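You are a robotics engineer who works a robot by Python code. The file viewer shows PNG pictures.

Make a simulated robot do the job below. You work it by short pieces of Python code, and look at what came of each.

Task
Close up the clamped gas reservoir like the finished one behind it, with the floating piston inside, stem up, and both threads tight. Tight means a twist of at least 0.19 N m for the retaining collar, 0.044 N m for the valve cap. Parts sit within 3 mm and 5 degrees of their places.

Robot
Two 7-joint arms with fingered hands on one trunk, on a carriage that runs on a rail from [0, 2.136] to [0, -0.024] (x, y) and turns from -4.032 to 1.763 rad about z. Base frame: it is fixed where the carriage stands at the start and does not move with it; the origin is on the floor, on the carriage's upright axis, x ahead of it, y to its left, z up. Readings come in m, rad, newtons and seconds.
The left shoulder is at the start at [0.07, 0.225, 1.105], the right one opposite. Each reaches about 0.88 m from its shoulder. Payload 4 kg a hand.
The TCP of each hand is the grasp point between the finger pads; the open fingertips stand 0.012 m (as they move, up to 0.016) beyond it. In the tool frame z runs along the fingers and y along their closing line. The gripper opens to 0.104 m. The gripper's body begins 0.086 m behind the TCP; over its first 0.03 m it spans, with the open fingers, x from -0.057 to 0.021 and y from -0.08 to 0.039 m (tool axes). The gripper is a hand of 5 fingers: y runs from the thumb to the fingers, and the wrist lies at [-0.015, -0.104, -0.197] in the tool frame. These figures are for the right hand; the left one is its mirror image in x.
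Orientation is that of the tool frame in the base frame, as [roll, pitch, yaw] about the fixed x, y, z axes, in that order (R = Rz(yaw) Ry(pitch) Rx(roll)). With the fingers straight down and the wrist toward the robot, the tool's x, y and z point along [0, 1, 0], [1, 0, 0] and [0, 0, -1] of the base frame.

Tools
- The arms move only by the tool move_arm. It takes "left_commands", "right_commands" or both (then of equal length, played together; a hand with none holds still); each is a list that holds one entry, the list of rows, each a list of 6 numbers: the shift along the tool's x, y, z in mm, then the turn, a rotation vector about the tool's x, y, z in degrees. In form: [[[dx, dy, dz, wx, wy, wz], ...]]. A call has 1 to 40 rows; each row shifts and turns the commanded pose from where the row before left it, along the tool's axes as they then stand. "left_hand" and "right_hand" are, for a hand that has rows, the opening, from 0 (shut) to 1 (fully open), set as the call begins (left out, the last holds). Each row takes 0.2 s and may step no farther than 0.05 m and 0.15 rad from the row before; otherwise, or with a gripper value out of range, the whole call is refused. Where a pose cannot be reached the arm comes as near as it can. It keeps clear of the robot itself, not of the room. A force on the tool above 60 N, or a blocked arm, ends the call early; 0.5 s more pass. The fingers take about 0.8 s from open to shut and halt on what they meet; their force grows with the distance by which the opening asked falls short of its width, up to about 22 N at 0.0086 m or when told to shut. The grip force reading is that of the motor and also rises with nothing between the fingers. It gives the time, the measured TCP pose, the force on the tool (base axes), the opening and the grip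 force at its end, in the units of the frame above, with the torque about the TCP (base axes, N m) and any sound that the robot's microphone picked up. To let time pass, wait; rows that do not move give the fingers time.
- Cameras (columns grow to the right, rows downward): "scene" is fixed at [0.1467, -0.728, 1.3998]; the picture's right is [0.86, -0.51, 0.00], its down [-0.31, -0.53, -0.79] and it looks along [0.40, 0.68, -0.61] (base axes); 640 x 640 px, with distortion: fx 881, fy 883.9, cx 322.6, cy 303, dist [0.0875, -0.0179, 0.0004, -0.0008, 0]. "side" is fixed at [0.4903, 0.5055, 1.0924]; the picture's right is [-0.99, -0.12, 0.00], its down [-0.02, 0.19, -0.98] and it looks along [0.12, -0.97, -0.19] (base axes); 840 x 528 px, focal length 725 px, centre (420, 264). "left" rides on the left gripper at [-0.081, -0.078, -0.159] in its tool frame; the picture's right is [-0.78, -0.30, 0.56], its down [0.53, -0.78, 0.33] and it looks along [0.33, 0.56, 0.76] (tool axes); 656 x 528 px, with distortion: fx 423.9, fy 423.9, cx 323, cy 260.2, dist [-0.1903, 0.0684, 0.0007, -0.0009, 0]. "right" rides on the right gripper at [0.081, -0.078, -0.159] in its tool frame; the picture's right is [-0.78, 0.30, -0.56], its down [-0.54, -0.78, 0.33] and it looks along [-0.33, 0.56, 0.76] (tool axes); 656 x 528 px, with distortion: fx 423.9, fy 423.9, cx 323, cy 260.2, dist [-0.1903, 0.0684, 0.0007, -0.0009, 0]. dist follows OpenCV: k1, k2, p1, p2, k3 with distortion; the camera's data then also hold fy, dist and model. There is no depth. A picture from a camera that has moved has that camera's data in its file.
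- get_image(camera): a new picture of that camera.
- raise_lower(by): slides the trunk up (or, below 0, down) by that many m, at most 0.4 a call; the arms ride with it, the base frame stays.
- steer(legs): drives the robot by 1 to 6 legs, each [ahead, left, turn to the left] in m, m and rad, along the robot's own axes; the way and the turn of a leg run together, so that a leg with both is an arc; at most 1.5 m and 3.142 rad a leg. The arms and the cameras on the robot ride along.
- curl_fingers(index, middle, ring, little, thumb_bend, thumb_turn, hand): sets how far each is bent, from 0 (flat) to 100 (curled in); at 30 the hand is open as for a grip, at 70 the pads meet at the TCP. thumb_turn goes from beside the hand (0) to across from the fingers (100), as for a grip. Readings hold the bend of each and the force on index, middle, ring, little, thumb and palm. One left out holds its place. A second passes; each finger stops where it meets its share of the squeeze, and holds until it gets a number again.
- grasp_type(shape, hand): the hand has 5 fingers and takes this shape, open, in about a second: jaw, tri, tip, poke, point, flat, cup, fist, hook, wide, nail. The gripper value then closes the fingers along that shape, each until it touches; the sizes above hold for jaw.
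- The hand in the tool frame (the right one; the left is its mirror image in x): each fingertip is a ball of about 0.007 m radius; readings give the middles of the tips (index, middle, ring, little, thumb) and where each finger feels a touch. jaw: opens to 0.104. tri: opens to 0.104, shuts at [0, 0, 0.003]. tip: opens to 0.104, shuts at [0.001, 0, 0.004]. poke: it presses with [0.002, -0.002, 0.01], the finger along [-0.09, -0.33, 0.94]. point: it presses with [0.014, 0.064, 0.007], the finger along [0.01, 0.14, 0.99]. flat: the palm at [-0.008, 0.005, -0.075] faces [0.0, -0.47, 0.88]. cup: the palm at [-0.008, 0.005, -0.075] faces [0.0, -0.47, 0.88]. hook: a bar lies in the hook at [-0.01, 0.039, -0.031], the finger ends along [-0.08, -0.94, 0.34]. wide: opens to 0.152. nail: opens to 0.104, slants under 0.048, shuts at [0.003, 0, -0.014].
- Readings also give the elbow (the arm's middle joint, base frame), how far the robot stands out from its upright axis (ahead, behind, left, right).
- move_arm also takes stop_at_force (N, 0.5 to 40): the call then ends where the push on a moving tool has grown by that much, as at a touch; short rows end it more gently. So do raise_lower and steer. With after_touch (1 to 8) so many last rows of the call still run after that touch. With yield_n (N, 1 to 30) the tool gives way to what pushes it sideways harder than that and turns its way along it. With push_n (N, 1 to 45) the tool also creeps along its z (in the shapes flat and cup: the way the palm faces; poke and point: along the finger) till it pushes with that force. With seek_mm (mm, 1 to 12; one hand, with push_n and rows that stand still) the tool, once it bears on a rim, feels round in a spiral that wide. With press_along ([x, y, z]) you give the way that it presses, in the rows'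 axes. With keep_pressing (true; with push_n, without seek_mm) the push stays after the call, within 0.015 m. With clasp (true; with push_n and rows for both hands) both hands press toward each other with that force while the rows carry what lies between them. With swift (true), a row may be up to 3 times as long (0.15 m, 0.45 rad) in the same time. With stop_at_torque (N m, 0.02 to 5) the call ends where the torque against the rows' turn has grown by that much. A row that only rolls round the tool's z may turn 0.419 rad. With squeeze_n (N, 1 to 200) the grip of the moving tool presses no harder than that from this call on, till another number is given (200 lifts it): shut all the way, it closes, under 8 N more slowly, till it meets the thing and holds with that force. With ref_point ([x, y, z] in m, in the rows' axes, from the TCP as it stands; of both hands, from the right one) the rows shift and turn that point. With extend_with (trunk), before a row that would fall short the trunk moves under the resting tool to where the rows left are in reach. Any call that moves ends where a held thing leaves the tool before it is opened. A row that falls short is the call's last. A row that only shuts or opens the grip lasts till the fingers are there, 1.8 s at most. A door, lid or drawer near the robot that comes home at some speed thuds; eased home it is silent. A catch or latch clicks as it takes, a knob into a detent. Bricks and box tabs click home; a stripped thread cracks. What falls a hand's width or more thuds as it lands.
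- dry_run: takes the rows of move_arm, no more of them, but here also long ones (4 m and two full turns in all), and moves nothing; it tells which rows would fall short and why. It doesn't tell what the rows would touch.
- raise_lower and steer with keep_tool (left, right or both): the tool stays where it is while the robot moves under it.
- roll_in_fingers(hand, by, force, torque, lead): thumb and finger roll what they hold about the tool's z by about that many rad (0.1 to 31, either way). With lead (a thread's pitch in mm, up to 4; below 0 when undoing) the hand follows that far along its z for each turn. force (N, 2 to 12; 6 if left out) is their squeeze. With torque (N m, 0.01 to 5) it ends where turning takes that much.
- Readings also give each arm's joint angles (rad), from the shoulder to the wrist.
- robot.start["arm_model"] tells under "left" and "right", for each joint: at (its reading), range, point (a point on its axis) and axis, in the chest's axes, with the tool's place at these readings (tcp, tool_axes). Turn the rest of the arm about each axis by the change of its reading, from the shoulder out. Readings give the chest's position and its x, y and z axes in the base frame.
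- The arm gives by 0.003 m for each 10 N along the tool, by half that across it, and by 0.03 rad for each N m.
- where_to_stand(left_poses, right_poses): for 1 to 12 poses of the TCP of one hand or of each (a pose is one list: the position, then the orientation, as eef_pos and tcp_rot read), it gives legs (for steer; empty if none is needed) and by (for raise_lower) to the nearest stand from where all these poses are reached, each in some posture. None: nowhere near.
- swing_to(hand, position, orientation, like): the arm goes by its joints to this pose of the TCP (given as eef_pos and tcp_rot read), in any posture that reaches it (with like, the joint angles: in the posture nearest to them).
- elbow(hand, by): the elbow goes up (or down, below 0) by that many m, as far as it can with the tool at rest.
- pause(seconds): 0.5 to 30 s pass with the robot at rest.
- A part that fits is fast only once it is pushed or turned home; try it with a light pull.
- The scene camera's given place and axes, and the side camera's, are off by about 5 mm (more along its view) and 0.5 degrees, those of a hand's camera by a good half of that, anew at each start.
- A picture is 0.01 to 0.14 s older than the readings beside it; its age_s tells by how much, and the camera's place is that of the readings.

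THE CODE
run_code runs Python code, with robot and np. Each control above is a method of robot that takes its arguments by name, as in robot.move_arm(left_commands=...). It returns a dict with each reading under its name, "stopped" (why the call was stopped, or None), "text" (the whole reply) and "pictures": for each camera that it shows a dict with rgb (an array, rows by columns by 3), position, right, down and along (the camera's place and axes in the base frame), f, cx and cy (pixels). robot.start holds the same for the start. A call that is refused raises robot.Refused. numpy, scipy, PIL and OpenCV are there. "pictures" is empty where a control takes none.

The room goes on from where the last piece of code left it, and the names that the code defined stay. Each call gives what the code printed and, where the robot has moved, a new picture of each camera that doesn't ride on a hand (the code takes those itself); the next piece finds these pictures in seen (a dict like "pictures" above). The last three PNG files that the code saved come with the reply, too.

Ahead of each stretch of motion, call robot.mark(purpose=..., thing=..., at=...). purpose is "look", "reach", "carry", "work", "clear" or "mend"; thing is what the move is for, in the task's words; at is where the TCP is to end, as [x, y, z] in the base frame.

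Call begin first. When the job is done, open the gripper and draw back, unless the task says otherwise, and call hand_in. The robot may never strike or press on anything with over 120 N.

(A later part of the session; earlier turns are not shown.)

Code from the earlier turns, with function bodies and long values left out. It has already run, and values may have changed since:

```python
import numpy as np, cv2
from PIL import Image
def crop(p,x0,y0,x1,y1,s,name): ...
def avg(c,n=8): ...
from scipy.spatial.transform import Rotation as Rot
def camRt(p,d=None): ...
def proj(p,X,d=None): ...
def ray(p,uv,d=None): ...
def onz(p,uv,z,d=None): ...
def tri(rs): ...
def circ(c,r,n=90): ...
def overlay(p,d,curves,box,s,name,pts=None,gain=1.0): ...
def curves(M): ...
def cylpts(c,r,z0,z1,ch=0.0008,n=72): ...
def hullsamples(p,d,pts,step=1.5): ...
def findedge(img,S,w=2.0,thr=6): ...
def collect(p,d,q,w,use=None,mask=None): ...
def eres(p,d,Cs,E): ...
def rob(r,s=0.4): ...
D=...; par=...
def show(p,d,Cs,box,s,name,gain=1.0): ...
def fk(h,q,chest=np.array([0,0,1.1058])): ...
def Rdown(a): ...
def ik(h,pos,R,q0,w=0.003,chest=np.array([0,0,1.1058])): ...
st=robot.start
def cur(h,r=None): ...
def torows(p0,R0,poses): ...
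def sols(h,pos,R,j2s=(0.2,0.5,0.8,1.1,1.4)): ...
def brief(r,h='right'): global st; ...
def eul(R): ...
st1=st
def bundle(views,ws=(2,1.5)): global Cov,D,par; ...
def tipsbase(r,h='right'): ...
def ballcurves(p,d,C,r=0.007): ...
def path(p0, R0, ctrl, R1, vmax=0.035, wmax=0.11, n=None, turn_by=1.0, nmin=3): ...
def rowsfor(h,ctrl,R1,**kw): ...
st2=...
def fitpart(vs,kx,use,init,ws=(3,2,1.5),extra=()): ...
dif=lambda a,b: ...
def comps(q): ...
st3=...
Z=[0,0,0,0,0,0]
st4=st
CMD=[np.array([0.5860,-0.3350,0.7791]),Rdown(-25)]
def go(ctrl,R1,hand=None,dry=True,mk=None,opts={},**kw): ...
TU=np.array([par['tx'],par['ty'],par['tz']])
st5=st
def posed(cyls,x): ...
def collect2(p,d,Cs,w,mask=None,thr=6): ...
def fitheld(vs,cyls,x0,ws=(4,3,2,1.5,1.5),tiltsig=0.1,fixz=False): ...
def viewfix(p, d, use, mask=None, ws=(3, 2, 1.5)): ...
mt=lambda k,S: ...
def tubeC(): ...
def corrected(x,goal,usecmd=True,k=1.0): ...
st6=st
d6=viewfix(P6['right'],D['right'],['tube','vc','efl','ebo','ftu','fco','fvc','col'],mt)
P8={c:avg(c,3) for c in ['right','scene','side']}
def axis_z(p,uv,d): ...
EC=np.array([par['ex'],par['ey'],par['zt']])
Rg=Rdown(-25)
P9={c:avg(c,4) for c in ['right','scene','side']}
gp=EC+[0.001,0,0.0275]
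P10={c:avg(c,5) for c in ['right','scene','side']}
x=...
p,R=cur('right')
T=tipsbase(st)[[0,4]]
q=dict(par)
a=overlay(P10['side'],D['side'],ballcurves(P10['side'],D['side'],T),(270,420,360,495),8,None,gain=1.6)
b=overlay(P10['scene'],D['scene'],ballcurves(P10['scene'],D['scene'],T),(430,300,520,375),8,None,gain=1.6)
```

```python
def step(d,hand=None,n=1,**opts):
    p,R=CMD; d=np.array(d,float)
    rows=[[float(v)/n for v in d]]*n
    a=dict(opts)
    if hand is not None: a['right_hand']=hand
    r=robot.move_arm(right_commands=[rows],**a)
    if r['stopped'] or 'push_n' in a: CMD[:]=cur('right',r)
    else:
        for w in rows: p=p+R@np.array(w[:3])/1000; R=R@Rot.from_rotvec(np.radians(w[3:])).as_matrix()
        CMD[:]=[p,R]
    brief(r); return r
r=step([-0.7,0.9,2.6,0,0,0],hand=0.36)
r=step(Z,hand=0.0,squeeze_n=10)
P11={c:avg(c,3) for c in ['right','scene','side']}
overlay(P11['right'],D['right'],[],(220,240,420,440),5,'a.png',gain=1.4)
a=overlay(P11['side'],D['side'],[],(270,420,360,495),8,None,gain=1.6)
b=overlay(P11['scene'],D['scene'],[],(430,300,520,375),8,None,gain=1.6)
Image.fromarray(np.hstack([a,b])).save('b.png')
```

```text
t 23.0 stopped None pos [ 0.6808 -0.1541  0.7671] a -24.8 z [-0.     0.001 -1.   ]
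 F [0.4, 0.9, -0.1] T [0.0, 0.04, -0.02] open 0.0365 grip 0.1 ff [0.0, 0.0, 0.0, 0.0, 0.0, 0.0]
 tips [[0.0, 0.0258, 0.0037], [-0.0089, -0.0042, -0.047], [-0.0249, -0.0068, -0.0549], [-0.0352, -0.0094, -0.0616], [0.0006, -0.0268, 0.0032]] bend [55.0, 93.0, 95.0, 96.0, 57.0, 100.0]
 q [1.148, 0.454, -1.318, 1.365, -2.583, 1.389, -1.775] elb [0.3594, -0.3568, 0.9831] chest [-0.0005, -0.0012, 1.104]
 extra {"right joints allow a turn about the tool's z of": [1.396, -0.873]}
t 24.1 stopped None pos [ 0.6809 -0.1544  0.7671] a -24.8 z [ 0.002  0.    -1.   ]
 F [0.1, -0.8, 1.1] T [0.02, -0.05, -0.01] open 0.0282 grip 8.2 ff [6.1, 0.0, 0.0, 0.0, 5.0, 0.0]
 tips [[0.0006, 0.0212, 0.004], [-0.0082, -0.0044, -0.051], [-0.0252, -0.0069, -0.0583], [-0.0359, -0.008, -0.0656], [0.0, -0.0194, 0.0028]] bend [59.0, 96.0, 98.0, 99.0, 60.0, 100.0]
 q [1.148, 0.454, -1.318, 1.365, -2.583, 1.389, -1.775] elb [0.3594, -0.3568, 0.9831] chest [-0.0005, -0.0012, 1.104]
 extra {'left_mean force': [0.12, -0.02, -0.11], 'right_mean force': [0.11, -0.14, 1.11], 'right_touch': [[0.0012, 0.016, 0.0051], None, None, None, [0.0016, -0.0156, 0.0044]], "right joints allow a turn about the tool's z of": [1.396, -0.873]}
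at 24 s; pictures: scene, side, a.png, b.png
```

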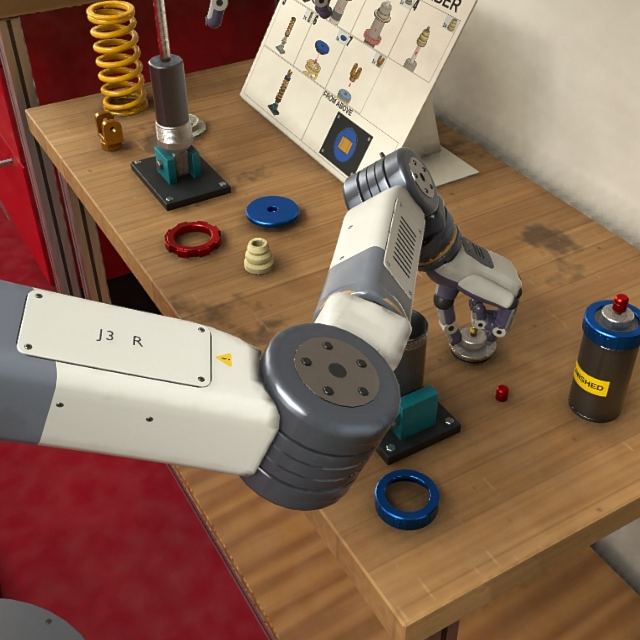

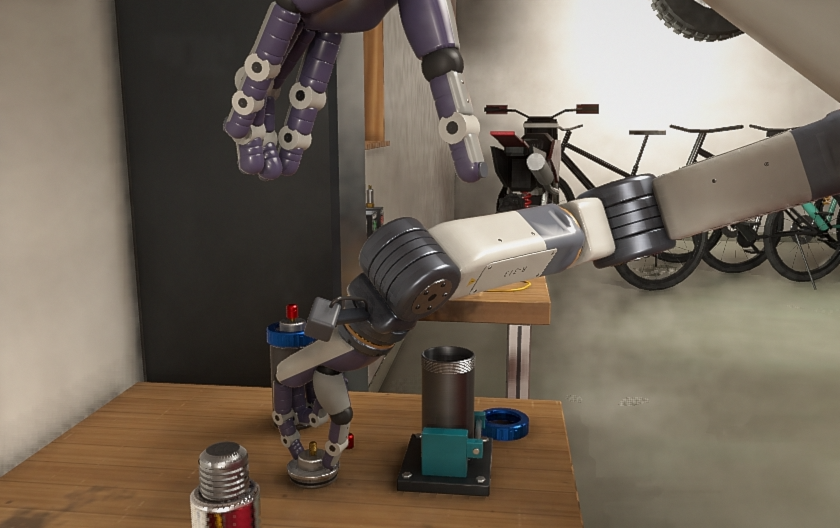

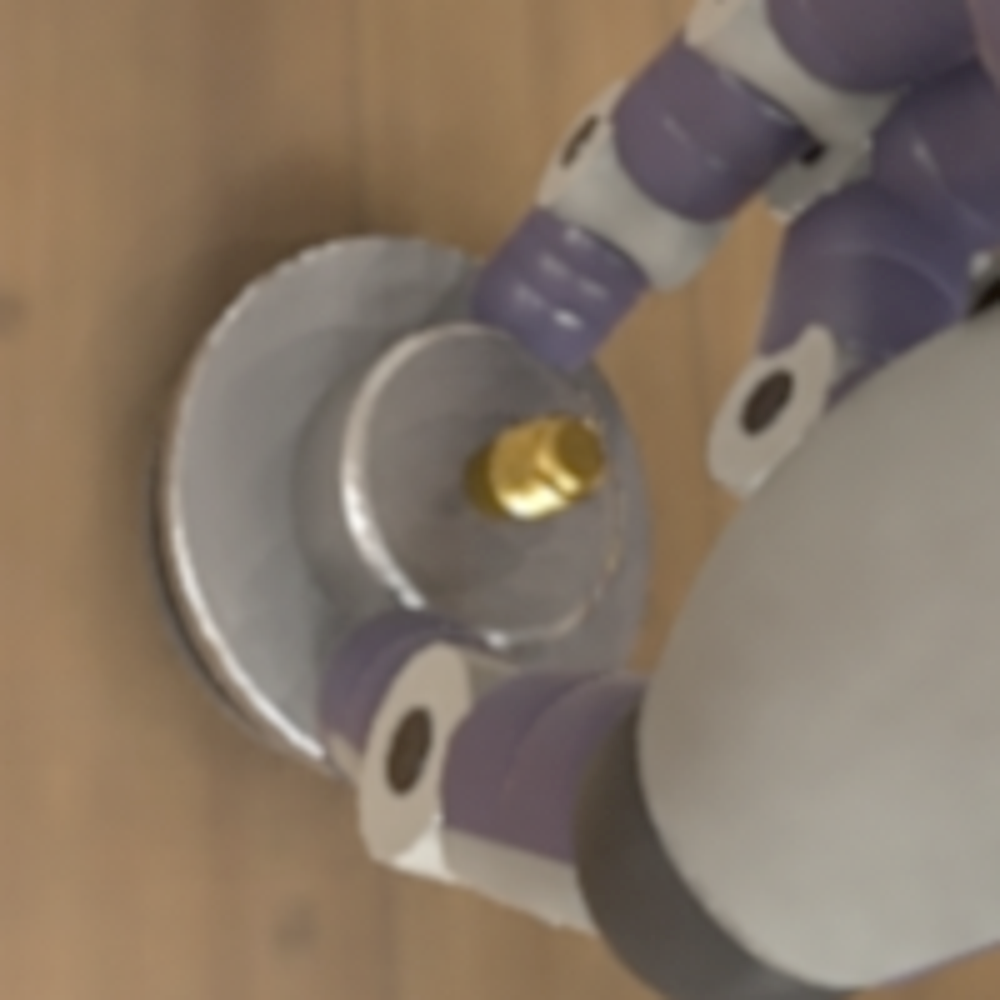

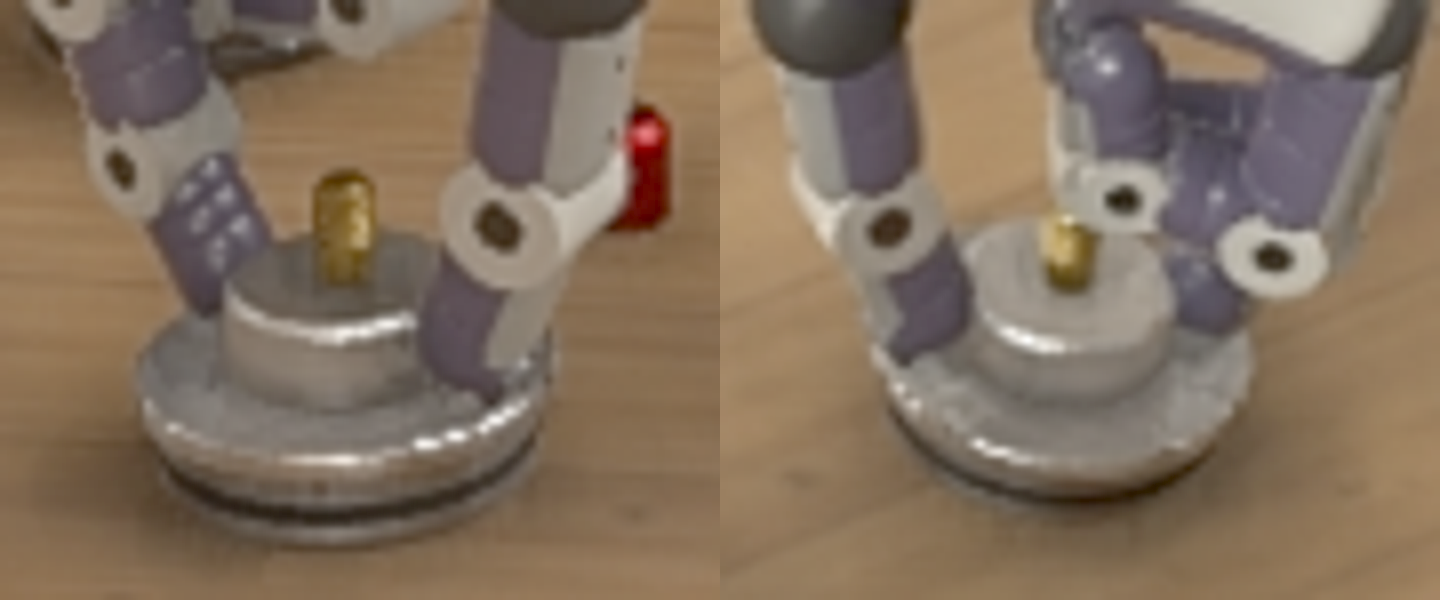

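```python
Rg=Rdown(-20); p=CMD[0]
tgt=TU+[0.001,0,0.0257+0.006]
r=go([p+[0,0,0.10],(0.645,-0.165,0.922),tgt+[0.005,0.001,0.02],tgt],Rg,mk=('carry','end cap',TU+[0,0,0.016]),vmax=0.028)
P12={c:avg(c,6) for c in ['right','scene','side']}
END={'plug':(0.0238,0,par['eh0']),'fl':(par['er'],par['eh0'],par['eh1'],0.0005),'boss':(par['ebr'],par['eh1'],par['ebh']),'st':(0.0038,par['ebh'],par['esh']+0.001,0.0005)}
x0=np.r_[TU+[0,0,0.006],0,0]
show(P12['right'],d6,{**posed(END,x0),**tubeC()},(150,250,400,440),5,'a.png',1.3)
a=show(P12['side'],D['side'],{},(410,300,490,390),8,None,1.3); b=show(P12['scene'],D['scene'],{},(365,275,445,365),8,None,1.3)
Image.fromarray(np.hstack([a,b])).save('b.png')
```

```text
t 27.2 stopped None pos [ 0.5485 -0.1943  0.8957] a -20.0 z [ 0.001 -0.002 -1.   ]
 F [0.0, 0.4, -0.5] T [0.03, 0.0, 0.02] open 0.0251 grip 10.1 ff [9.0, 0.0, 0.0, 0.0, 9.2, 0.0]
 tips [[0.0003, 0.0204, 0.0039], [-0.0086, -0.0028, -0.0576], [-0.0257, -0.0052, -0.0651], [-0.0368, -0.0052, -0.0688], [0.0, -0.0194, 0.0028]] bend [60.0, 100.0, 100.0, 100.0, 61.0, 100.0]
 q [1.227, 0.792, -1.185, 2.042, -2.384, 1.73, -1.738] elb [0.3108, -0.4556, 1.0252] chest [0.0005, -0.0003, 1.1023]
 extra {'right_touch': [[0.0004, 0.0152, 0.0039], None, None, None, [0.0002, -0.0142, 0.003]], "right joints allow a turn about the tool's z of": [5.061, -1.047]}
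at 27 s; pictures: scene, side, a.png, b.png
```

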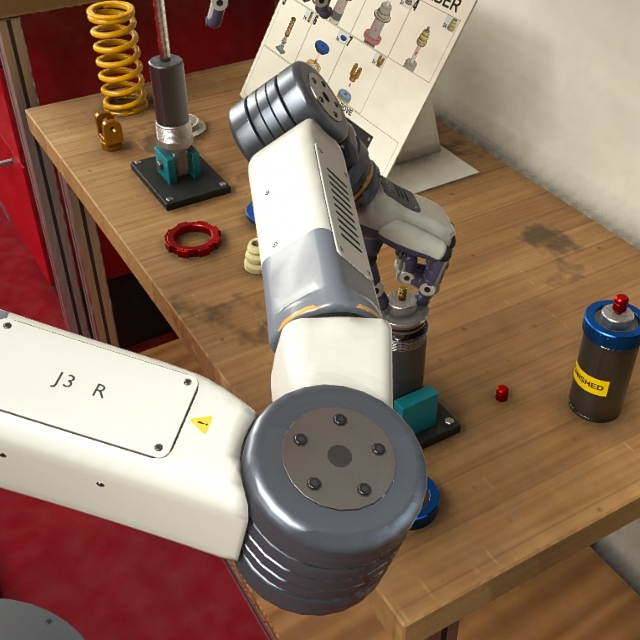

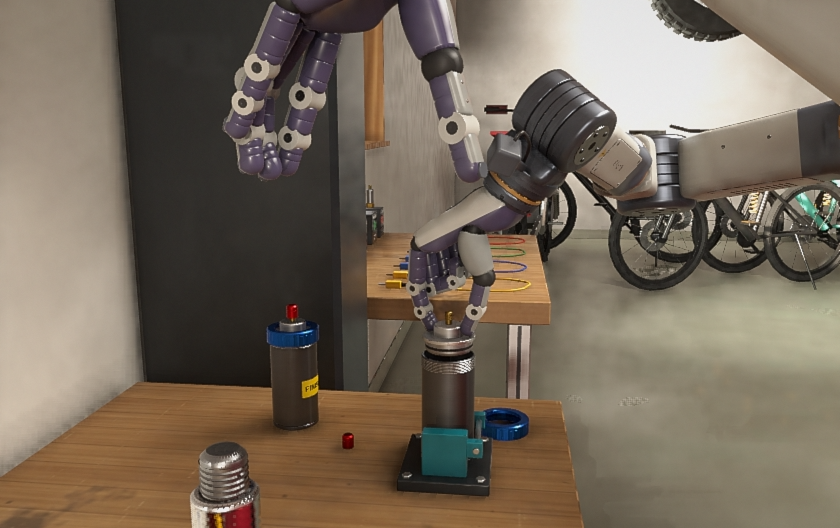

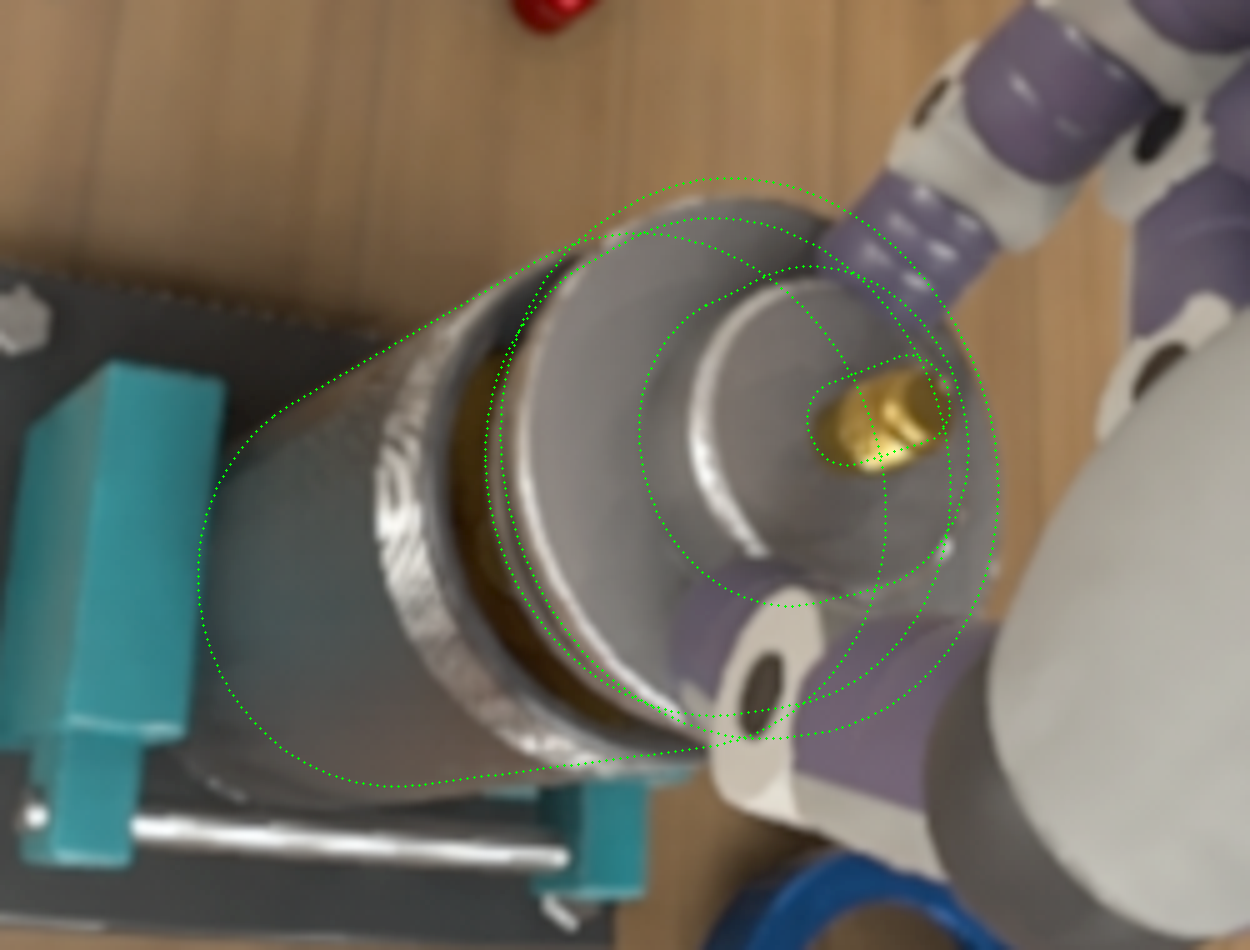

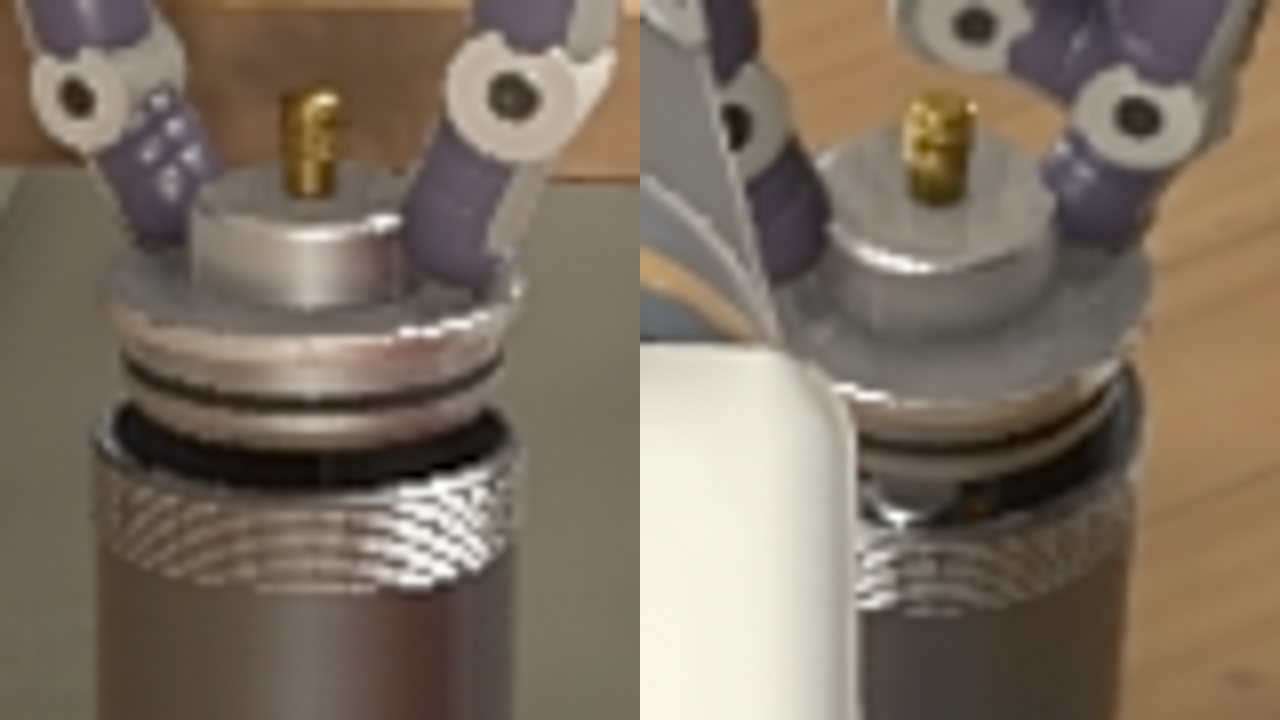

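```python
d12=viewfix(P12['right'],D['right'],['tube','vc','ftu','fco','fvc','col'],mt)
END={'plug':(0.0236,0,0.011),'fl':(par['er'],0.0115,par['eh1'],0.0004),'boss':(par['ebr'],par['eh1'],par['ebh']),'st':(0.0038,par['ebh'],par['esh']+0.001,0.0005)}
vs=[(P12['side'],D['side'],lambda k,S:((k=='plug')&(S[:,4]>343))|((k=='fl')&((S[:,3]<426)|(S[:,3]>472)))|((k=='boss')&(S[:,3]<455)&(S[:,4]<333))|((k=='st')&(S[:,4]<322))),
    (P12['scene'],D['scene'],lambda k,S:((k=='plug')&(S[:,3]>394)&(S[:,4]>322))|((k=='fl')&(S[:,3]>420)&(S[:,4]>305))|((k=='boss')&(S[:,4]<296))|((k=='st')&(S[:,4]<298))),
    (P12['right'],d12,lambda k,S:((k=='fl')&(S[:,3]<312)&(S[:,4]<330))|((k=='st')&(S[:,3]>322))|((k=='plug')&(S[:,3]<262)&(S[:,4]>335)))]
xe=fitheld(vs,END,[*(TU+[-0.0008,0,0.0055]),0,0],ws=(2.5,2,1.5,1.5),tiltsig=0.02)
show(P12['right'],d12,{**posed(END,xe),**tubeC()},(150,250,400,440),5,'a.png',1.3)
a=show(P12['side'],D['side'],{**posed(END,xe),**tubeC()},(410,300,490,390),8,None,1.3); b=show(P12['scene'],D['scene'],{**posed(END,xe),**tubeC()},(365,275,445,365),8,None,1.3)
Image.fromarray(np.hstack([a,b])).save('b.png'); print(CMD[0])
```

```text
viewfix [ 0.0012  0.0005 -0.0005  0.0016 -0.0015  0.004 ]
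pos [ 0.547  -0.1945  0.8707] -TU mm [-1.24 -0.73  5.95] tilt rx,ry deg [-0.53  1.45] sd [0.1  0.11 0.1 ] [0.31 0.25]
[ 0.5493 -0.1938  0.8965]
at 27 s; pictures: a.png, b.png
```

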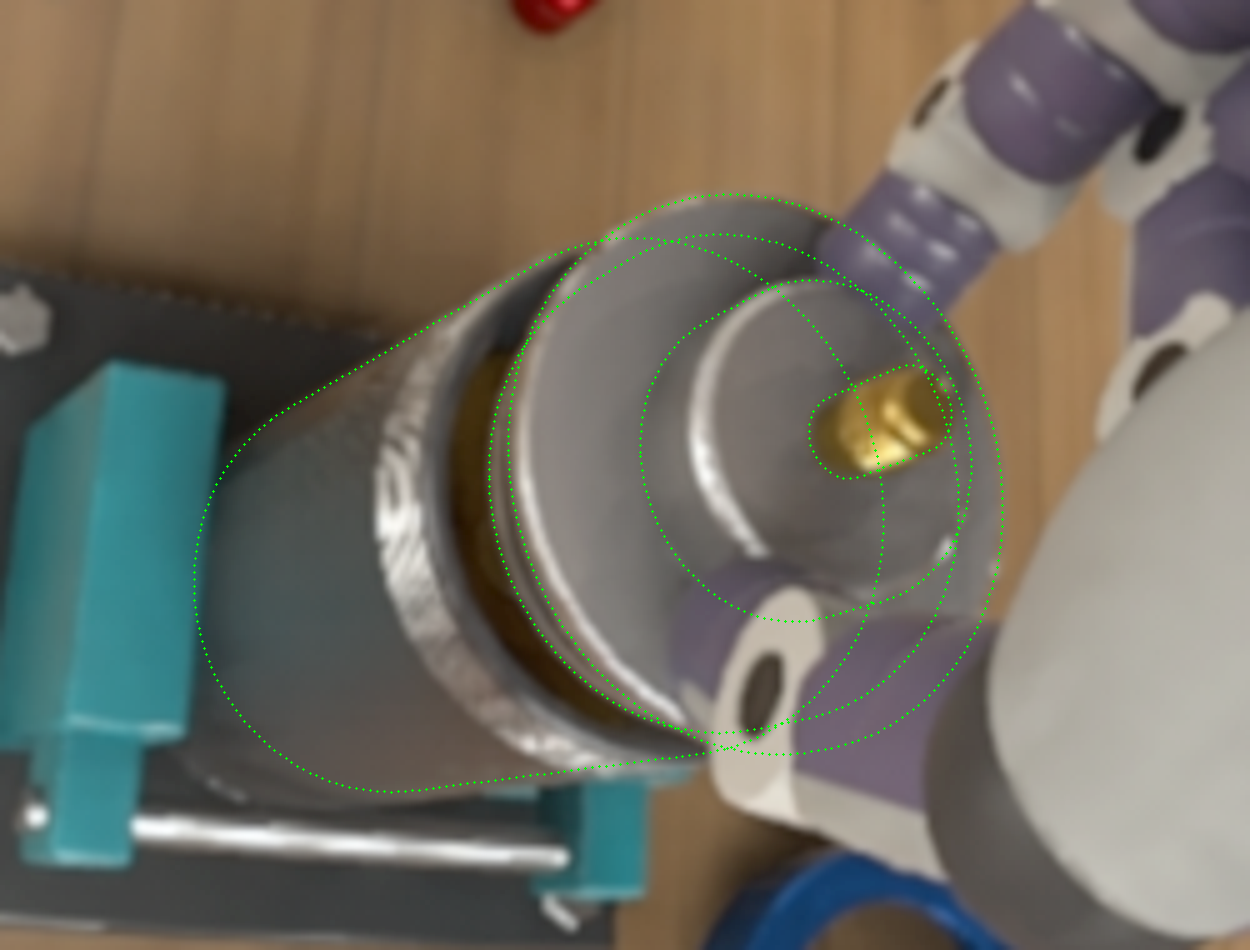

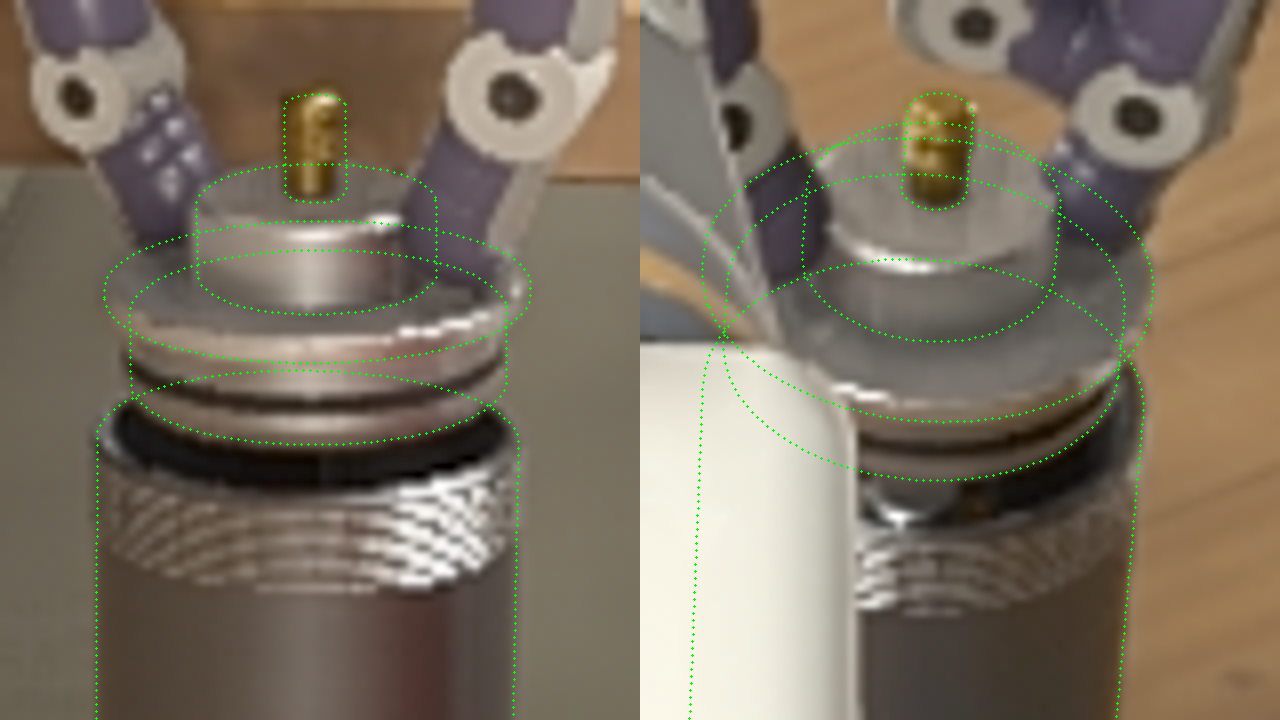

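```python
p,R=CMD; R1=Rot.from_rotvec(np.radians([0.3,-0.9,0])).as_matrix()@R; q0=p+[0.0005,0.0005,0]
poses=[(q0+[0,0,-dz/1000],R1) for dz in (2,4,6,8,11,14,16,17.5,19,20,21,22)]
robot.mark(purpose='carry',thing='end cap',at=[0.549,-0.1935,0.879])
r=robot.move_arm(right_commands=torows(p,R,poses),stop_at_force=7); brief(r)
CMD[:]=cur('right') if r['stopped'] else poses[-1]
P13={c:avg(c,4) for c in ['right','scene','side']}
x0=np.r_[TU+[0,0,-0.0115],0,0]; Ec={k:v for k,v in posed(END,x0).items() if k!='plug'}
a=show(P13['side'],D['side'],Ec,(410,310,490,400),8,None,1.3); b=show(P13['scene'],D['scene'],Ec,(365,280,445,370),8,None,1.3)
Image.fromarray(np.hstack([a,b])).save('b.png'); overlay(P13['right'],D['right'],[],(200,240,450,440),4,'a.png',gain=1.3);
```

```text
t 30.2 stopped stopped in row 12 (right hand): the force on the tool changed by as much as was asked; the commanded pose now lies on the row's line, as far along as the tool got pos [ 0.5488 -0.1928  0.8792] a -20.0 z [ 0.017  0.006 -1.   ]
 F [1.1, -0.1, -0.2] T [0.01, 0.02, -0.01] open 0.0263 grip 10.1 ff [9.5, 0.0, 0.0, 0.0, 9.8, 0.1]
 tips [[0.0003, 0.0204, 0.0039], [-0.0086, -0.0028, -0.0576], [-0.0257, -0.0052, -0.0651], [-0.0368, -0.0052, -0.0688], [-0.0007, -0.0199, 0.0024]] bend [60.0, 100.0, 100.0, 100.0, 60.0, 100.0]
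 q [1.194, 0.801, -1.206, 2.047, -2.428, 1.689, -1.716] elb [0.3065, -0.4573, 1.0159] chest [0.0003, -0.0002, 1.1022]
 extra {'right_touch': [[0.0, 0.0149, 0.0037], None, None, None, [-0.0004, -0.0151, 0.0029]], "right joints allow a turn about the tool's z of": [5.061, -1.047], 'heard': 'snap', 'stopped in row 12 (right hand)': "the force on the tool changed by as much as was asked; the commanded pose now lies on the row's line, as far along as the tool got"}
at 30 s; pictures: scene, side, b.png, a.png
```

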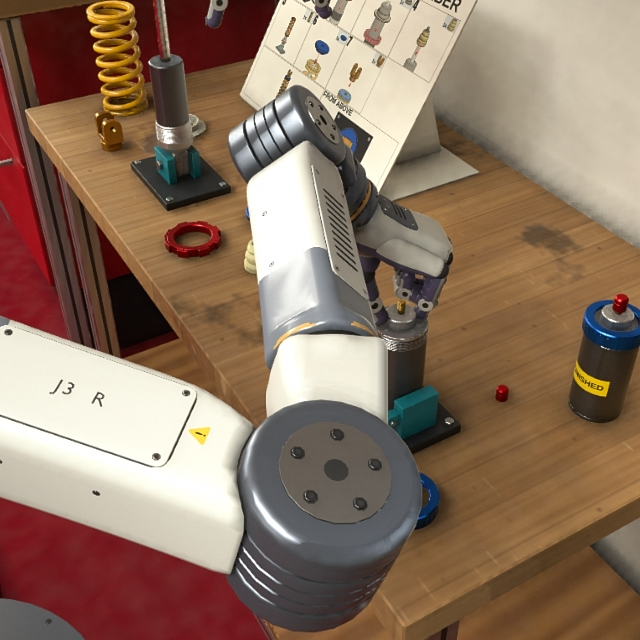

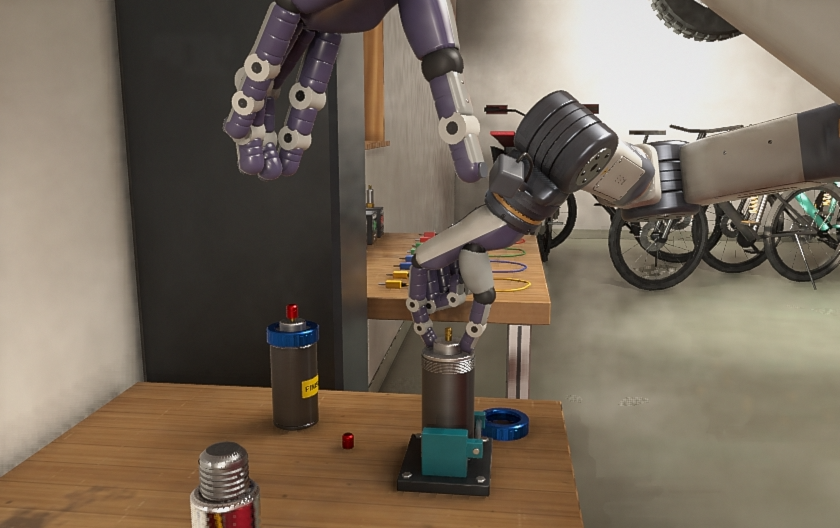

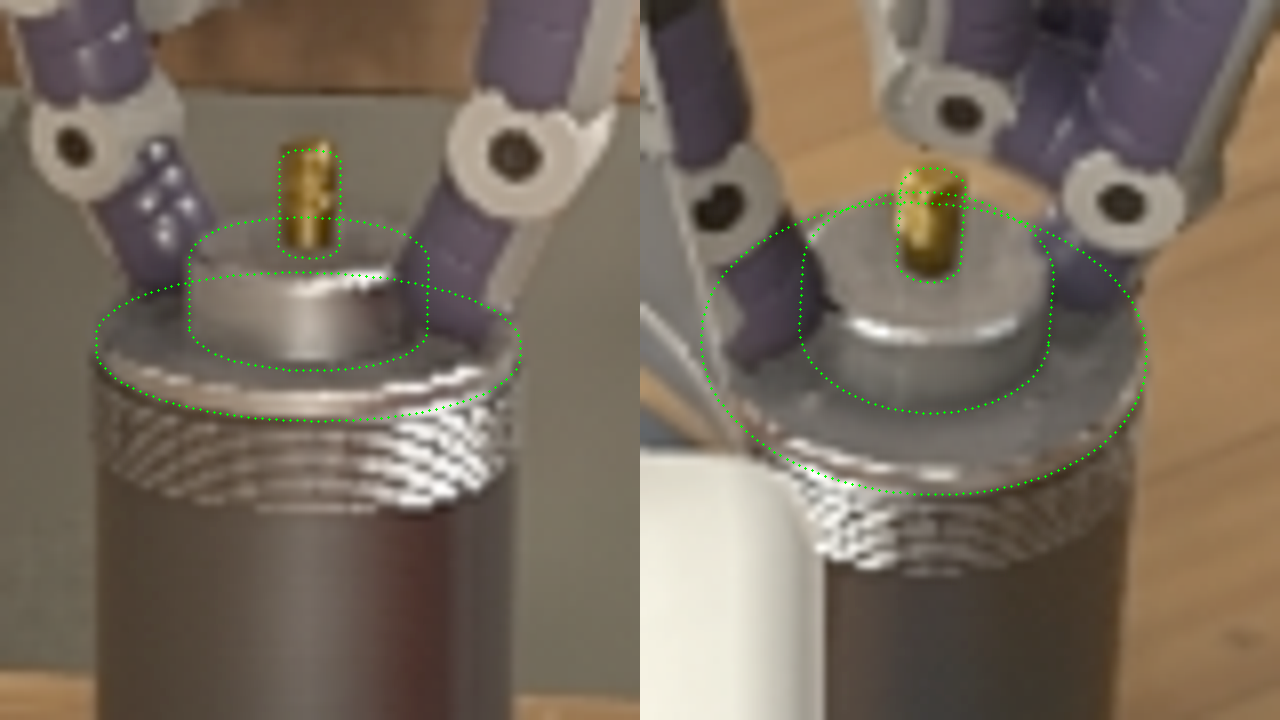

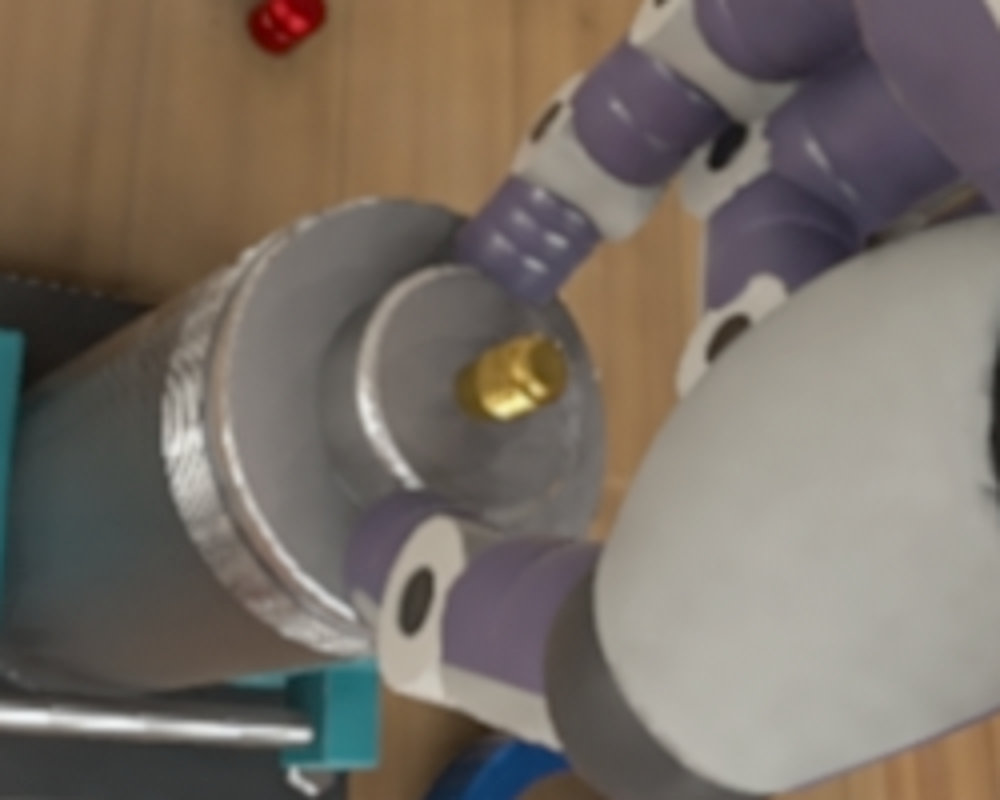

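```python
robot.mark(purpose='clear',thing='end cap',at=[0.549,-0.193,0.92])
r=step([0,0,-0.5,0,0,0],hand=0.45)
CO=np.array([par['cx'],par['cy'],par['zt']])
Rg=Rdown(10); p=CMD[0]
r=go([p+[0,0,0.05],p+[-0.04,-0.075,0.05],CO+[0,-0.003,0.10]],Rg,mk=('reach','retaining collar',CO+[0,0,0.012]),vmax=0.032)
r=robot.grasp_type(shape='tri',hand='right'); brief(r)
P14={c:avg(c,5) for c in ['right','scene','side']}
show(P14['right'],D['right'],{k:v for k,v in comps(par).items() if k in('col','vc','fco','fvc','ftu','tube')},(0,0,656,528),2,'a.png');
xe=fitheld([(P14['side'],D['side'],lambda k,S:(k!='fl')|(S[:,4]<352))],{k:v for k,v in END.items() if k!='plug'},[*(TU+[0,0,-0.011]),0,0],ws=(2,1.5),tiltsig=0.01)
show(P14['side'],D['side'],{},(410,310,490,400),8,'b.png',1.3);
```

```text
t 31.7 stopped None pos [ 0.5486 -0.1927  0.8789] a -20.1 z [ 0.018  0.007 -1.   ]
 F [-0.6, -0.9, 1.4] T [0.0, -0.02, 0.0] open 0.0477 grip 0.1 ff [0.0, 0.0, 0.0, 0.0, 0.1, 0.1]
 tips [[-0.0001, 0.0312, 0.0035], [-0.0092, -0.0045, -0.047], [-0.0254, -0.0063, -0.0563], [-0.037, -0.0068, -0.0631], [0.0004, -0.0315, 0.0035]] bend [51.0, 93.0, 95.0, 97.0, 51.0, 100.0]
 q [1.192, 0.801, -1.206, 2.049, -2.429, 1.689, -1.716] elb [0.3065, -0.4573, 1.0159] chest [0.0003, -0.0002, 1.1023]
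 extra {"right joints allow a turn about the tool's z of": [5.061, -1.047]}
t 34.0 stopped None pos [ 0.4928 -0.2991  0.8421] a 10.1 z [-0.001  0.005 -1.   ]
 F [0.0, -0.3, 0.3] T [0.0, 0.0, -0.01] open 0.0475 grip 0.1 ff [0.0, 0.0, 0.1, 0.1, 0.1, 0.0]
 tips [[-0.0001, 0.0312, 0.0035], [-0.0092, -0.0045, -0.047], [-0.0249, -0.0066, -0.0547], [-0.0361, -0.0091, -0.0606], [0.0004, -0.0315, 0.0035]] bend [51.0, 93.0, 95.0, 96.0, 51.0, 100.0]
 q [1.004, 1.333, -1.159, 2.162, -2.182, 1.021, -2.377] elb [0.1606, -0.5504, 1.0565] chest [0.0003, -0.0002, 1.1023]
 extra {"right joints allow a turn about the tool's z of": [5.585, -0.349]}
t 34.9 stopped None pos [ 0.493  -0.299   0.8422] a 10.0 z [-0.001  0.005 -1.   ]
 F [-0.2, 0.8, -0.3] T [0.0, 0.01, -0.01] open 0.0967 grip 0.2 ff [0.0, 0.0, 0.0, 0.0, 0.1, 0.1]
 tips [[0.0079, 0.0569, 0.0043], [-0.0088, 0.0539, 0.0055], [-0.0249, -0.0066, -0.0547], [-0.0361, -0.0091, -0.0606], [0.0006, -0.0577, 0.0023]] bend [31.0, 33.0, 95.0, 96.0, 34.0, 97.0]
 q [1.005, 1.332, -1.159, 2.162, -2.183, 1.023, -2.375] elb [0.1593, -0.55, 1.0573] chest [0.0003, -0.0002, 1.1023]
pos [ 0.5493 -0.206   0.8506] -TU mm [  1.05 -12.2  -14.17] tilt rx,ry deg [0.06 0.29] sd [0.56 6.29 1.93] [0.41 0.38]
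at 38 s; pictures: scene, side, a.png, b.png
```

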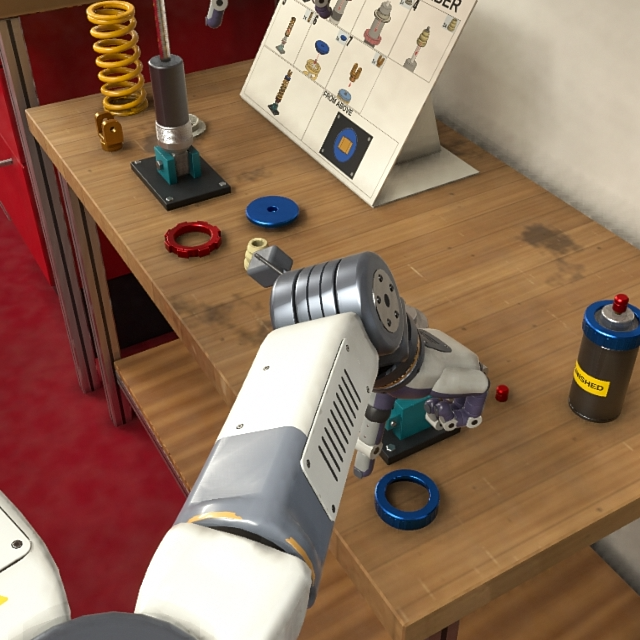

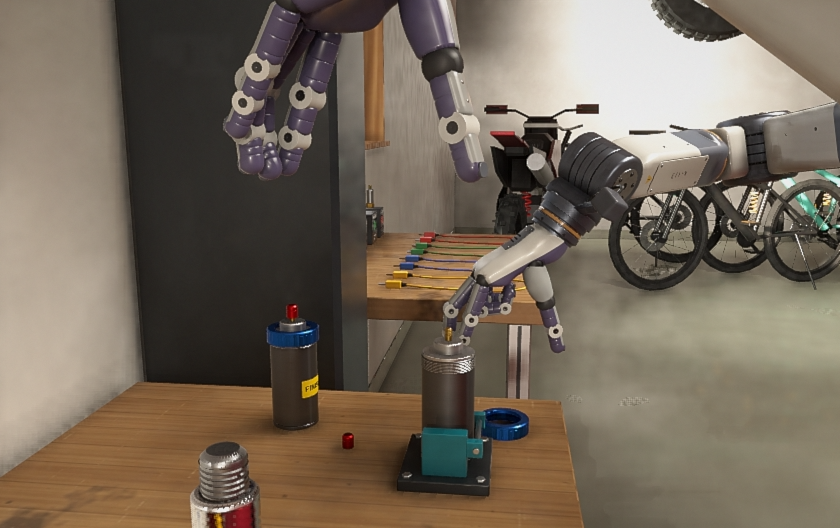

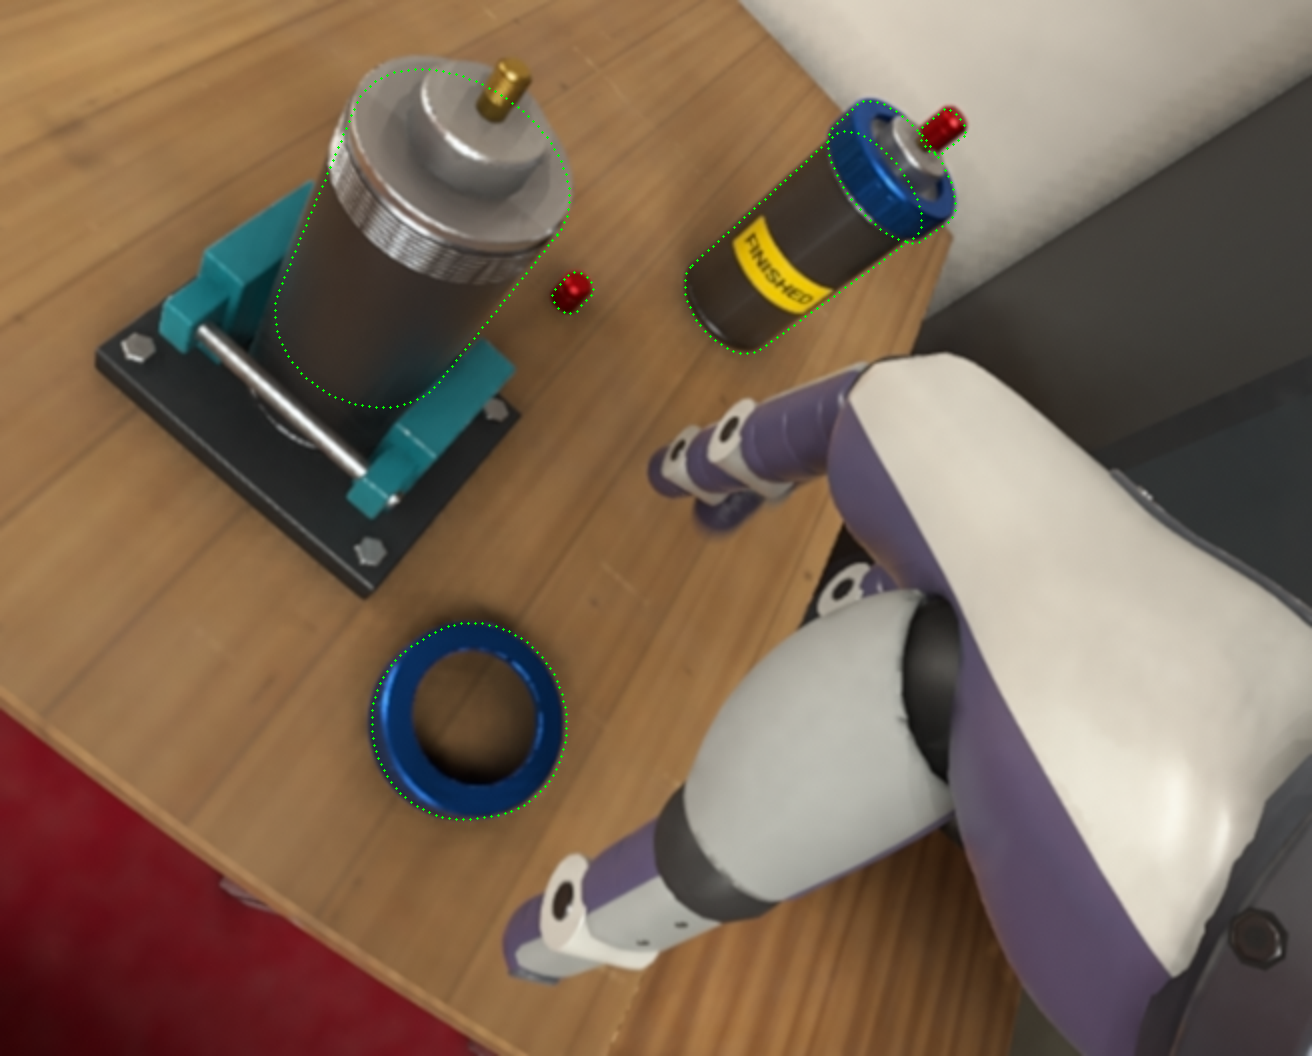

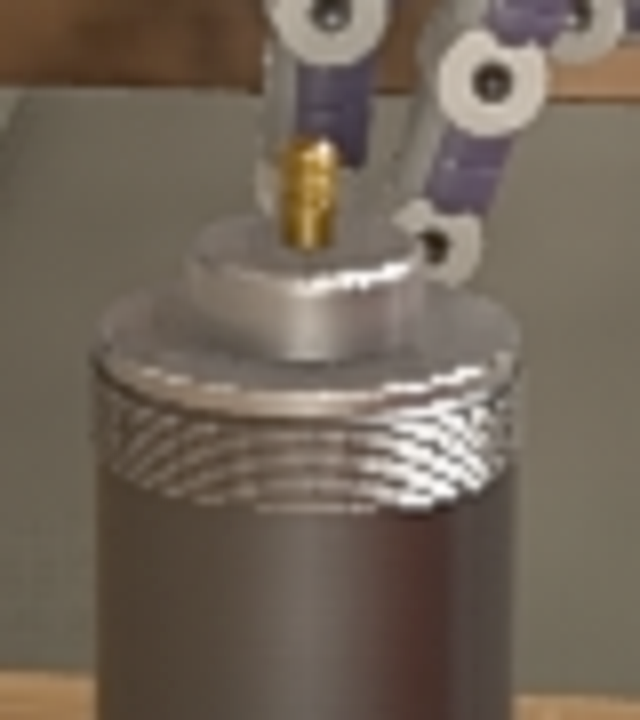

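```python
x=fitpart([(P14['right'],D['right'],None)],['cx','cy'],['col'],[par['cx'],par['cy']]); print(x,CO,CMD[0])
gp=CO+[0,0,0.0135]
r=go([gp+[0,0,0.04],gp],Rg,hand=0.74,mk=('reach','retaining collar'),vmax=0.022)
P15={c:avg(c,5) for c in ['right','scene','side']}
x=fitpart([(P15['right'],D['right'],lambda k,S:(S[:,3]<300)&(S[:,4]<380))],['cx','cy'],['col'],[par['cx'],par['cy']]); p,R=cur('right'); print(x,'in tool',R.T@(np.r_[x,par['zt']+par['chh']]-p), R.T@(CO+[0,0,par['chh']]-p))
T=tipsbase(st)[[0,1,4]]
q=dict(par); q['cx'],q['cy']=x
show(P15['right'],D['right'],{'col':comps(q)['col']},(200,220,420,480),4,'a.png',1.4)
a=overlay(P15['side'],D['side'],ballcurves(P15['side'],D['side'],T),(460,380,560,455),7,None,gain=1.6)
b=overlay(P15['scene'],D['scene'],ballcurves(P15['scene'],D['scene'],T),(355,460,465,535),7,None,gain=1.6)
Image.fromarray(np.hstack([a,b])).save('b.png')
```

```text
[ 0.4915 -0.2953] [ 0.4921 -0.2964  0.7414] [ 0.4921 -0.2994  0.8414]
t 41.4 stopped None pos [ 0.4932 -0.2973  0.7542] a 10.0 z [-0.001  0.005 -1.   ]
 F [0.0, 0.8, -0.4] T [0.05, -0.01, -0.01] open 0.0778 grip 0.0 ff [0.0, 0.1, 0.0, 0.0, 0.0, 0.0]
 tips [[0.0092, 0.0461, 0.0046], [-0.0091, 0.0458, 0.0039], [-0.0249, -0.0066, -0.0547], [-0.0354, -0.0076, -0.0614], [0.0002, -0.0457, 0.0028]] bend [40.0, 40.0, 95.0, 96.0, 41.0, 99.0]
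 q [0.841, 1.264, -1.234, 2.072, -2.417, 0.871, -2.279] elb [0.1649, -0.5414, 1.0262] chest [0.0003, -0.0003, 1.1023]
 extra {"right joints allow a turn about the tool's z of": [5.585, -0.349]}
[ 0.4922 -0.2956] in tool [ 0.0019 -0.0007 -0.0033] [ 0.0011 -0.0009 -0.0033]
at 41 s; pictures: scene, side, a.png, b.png
```

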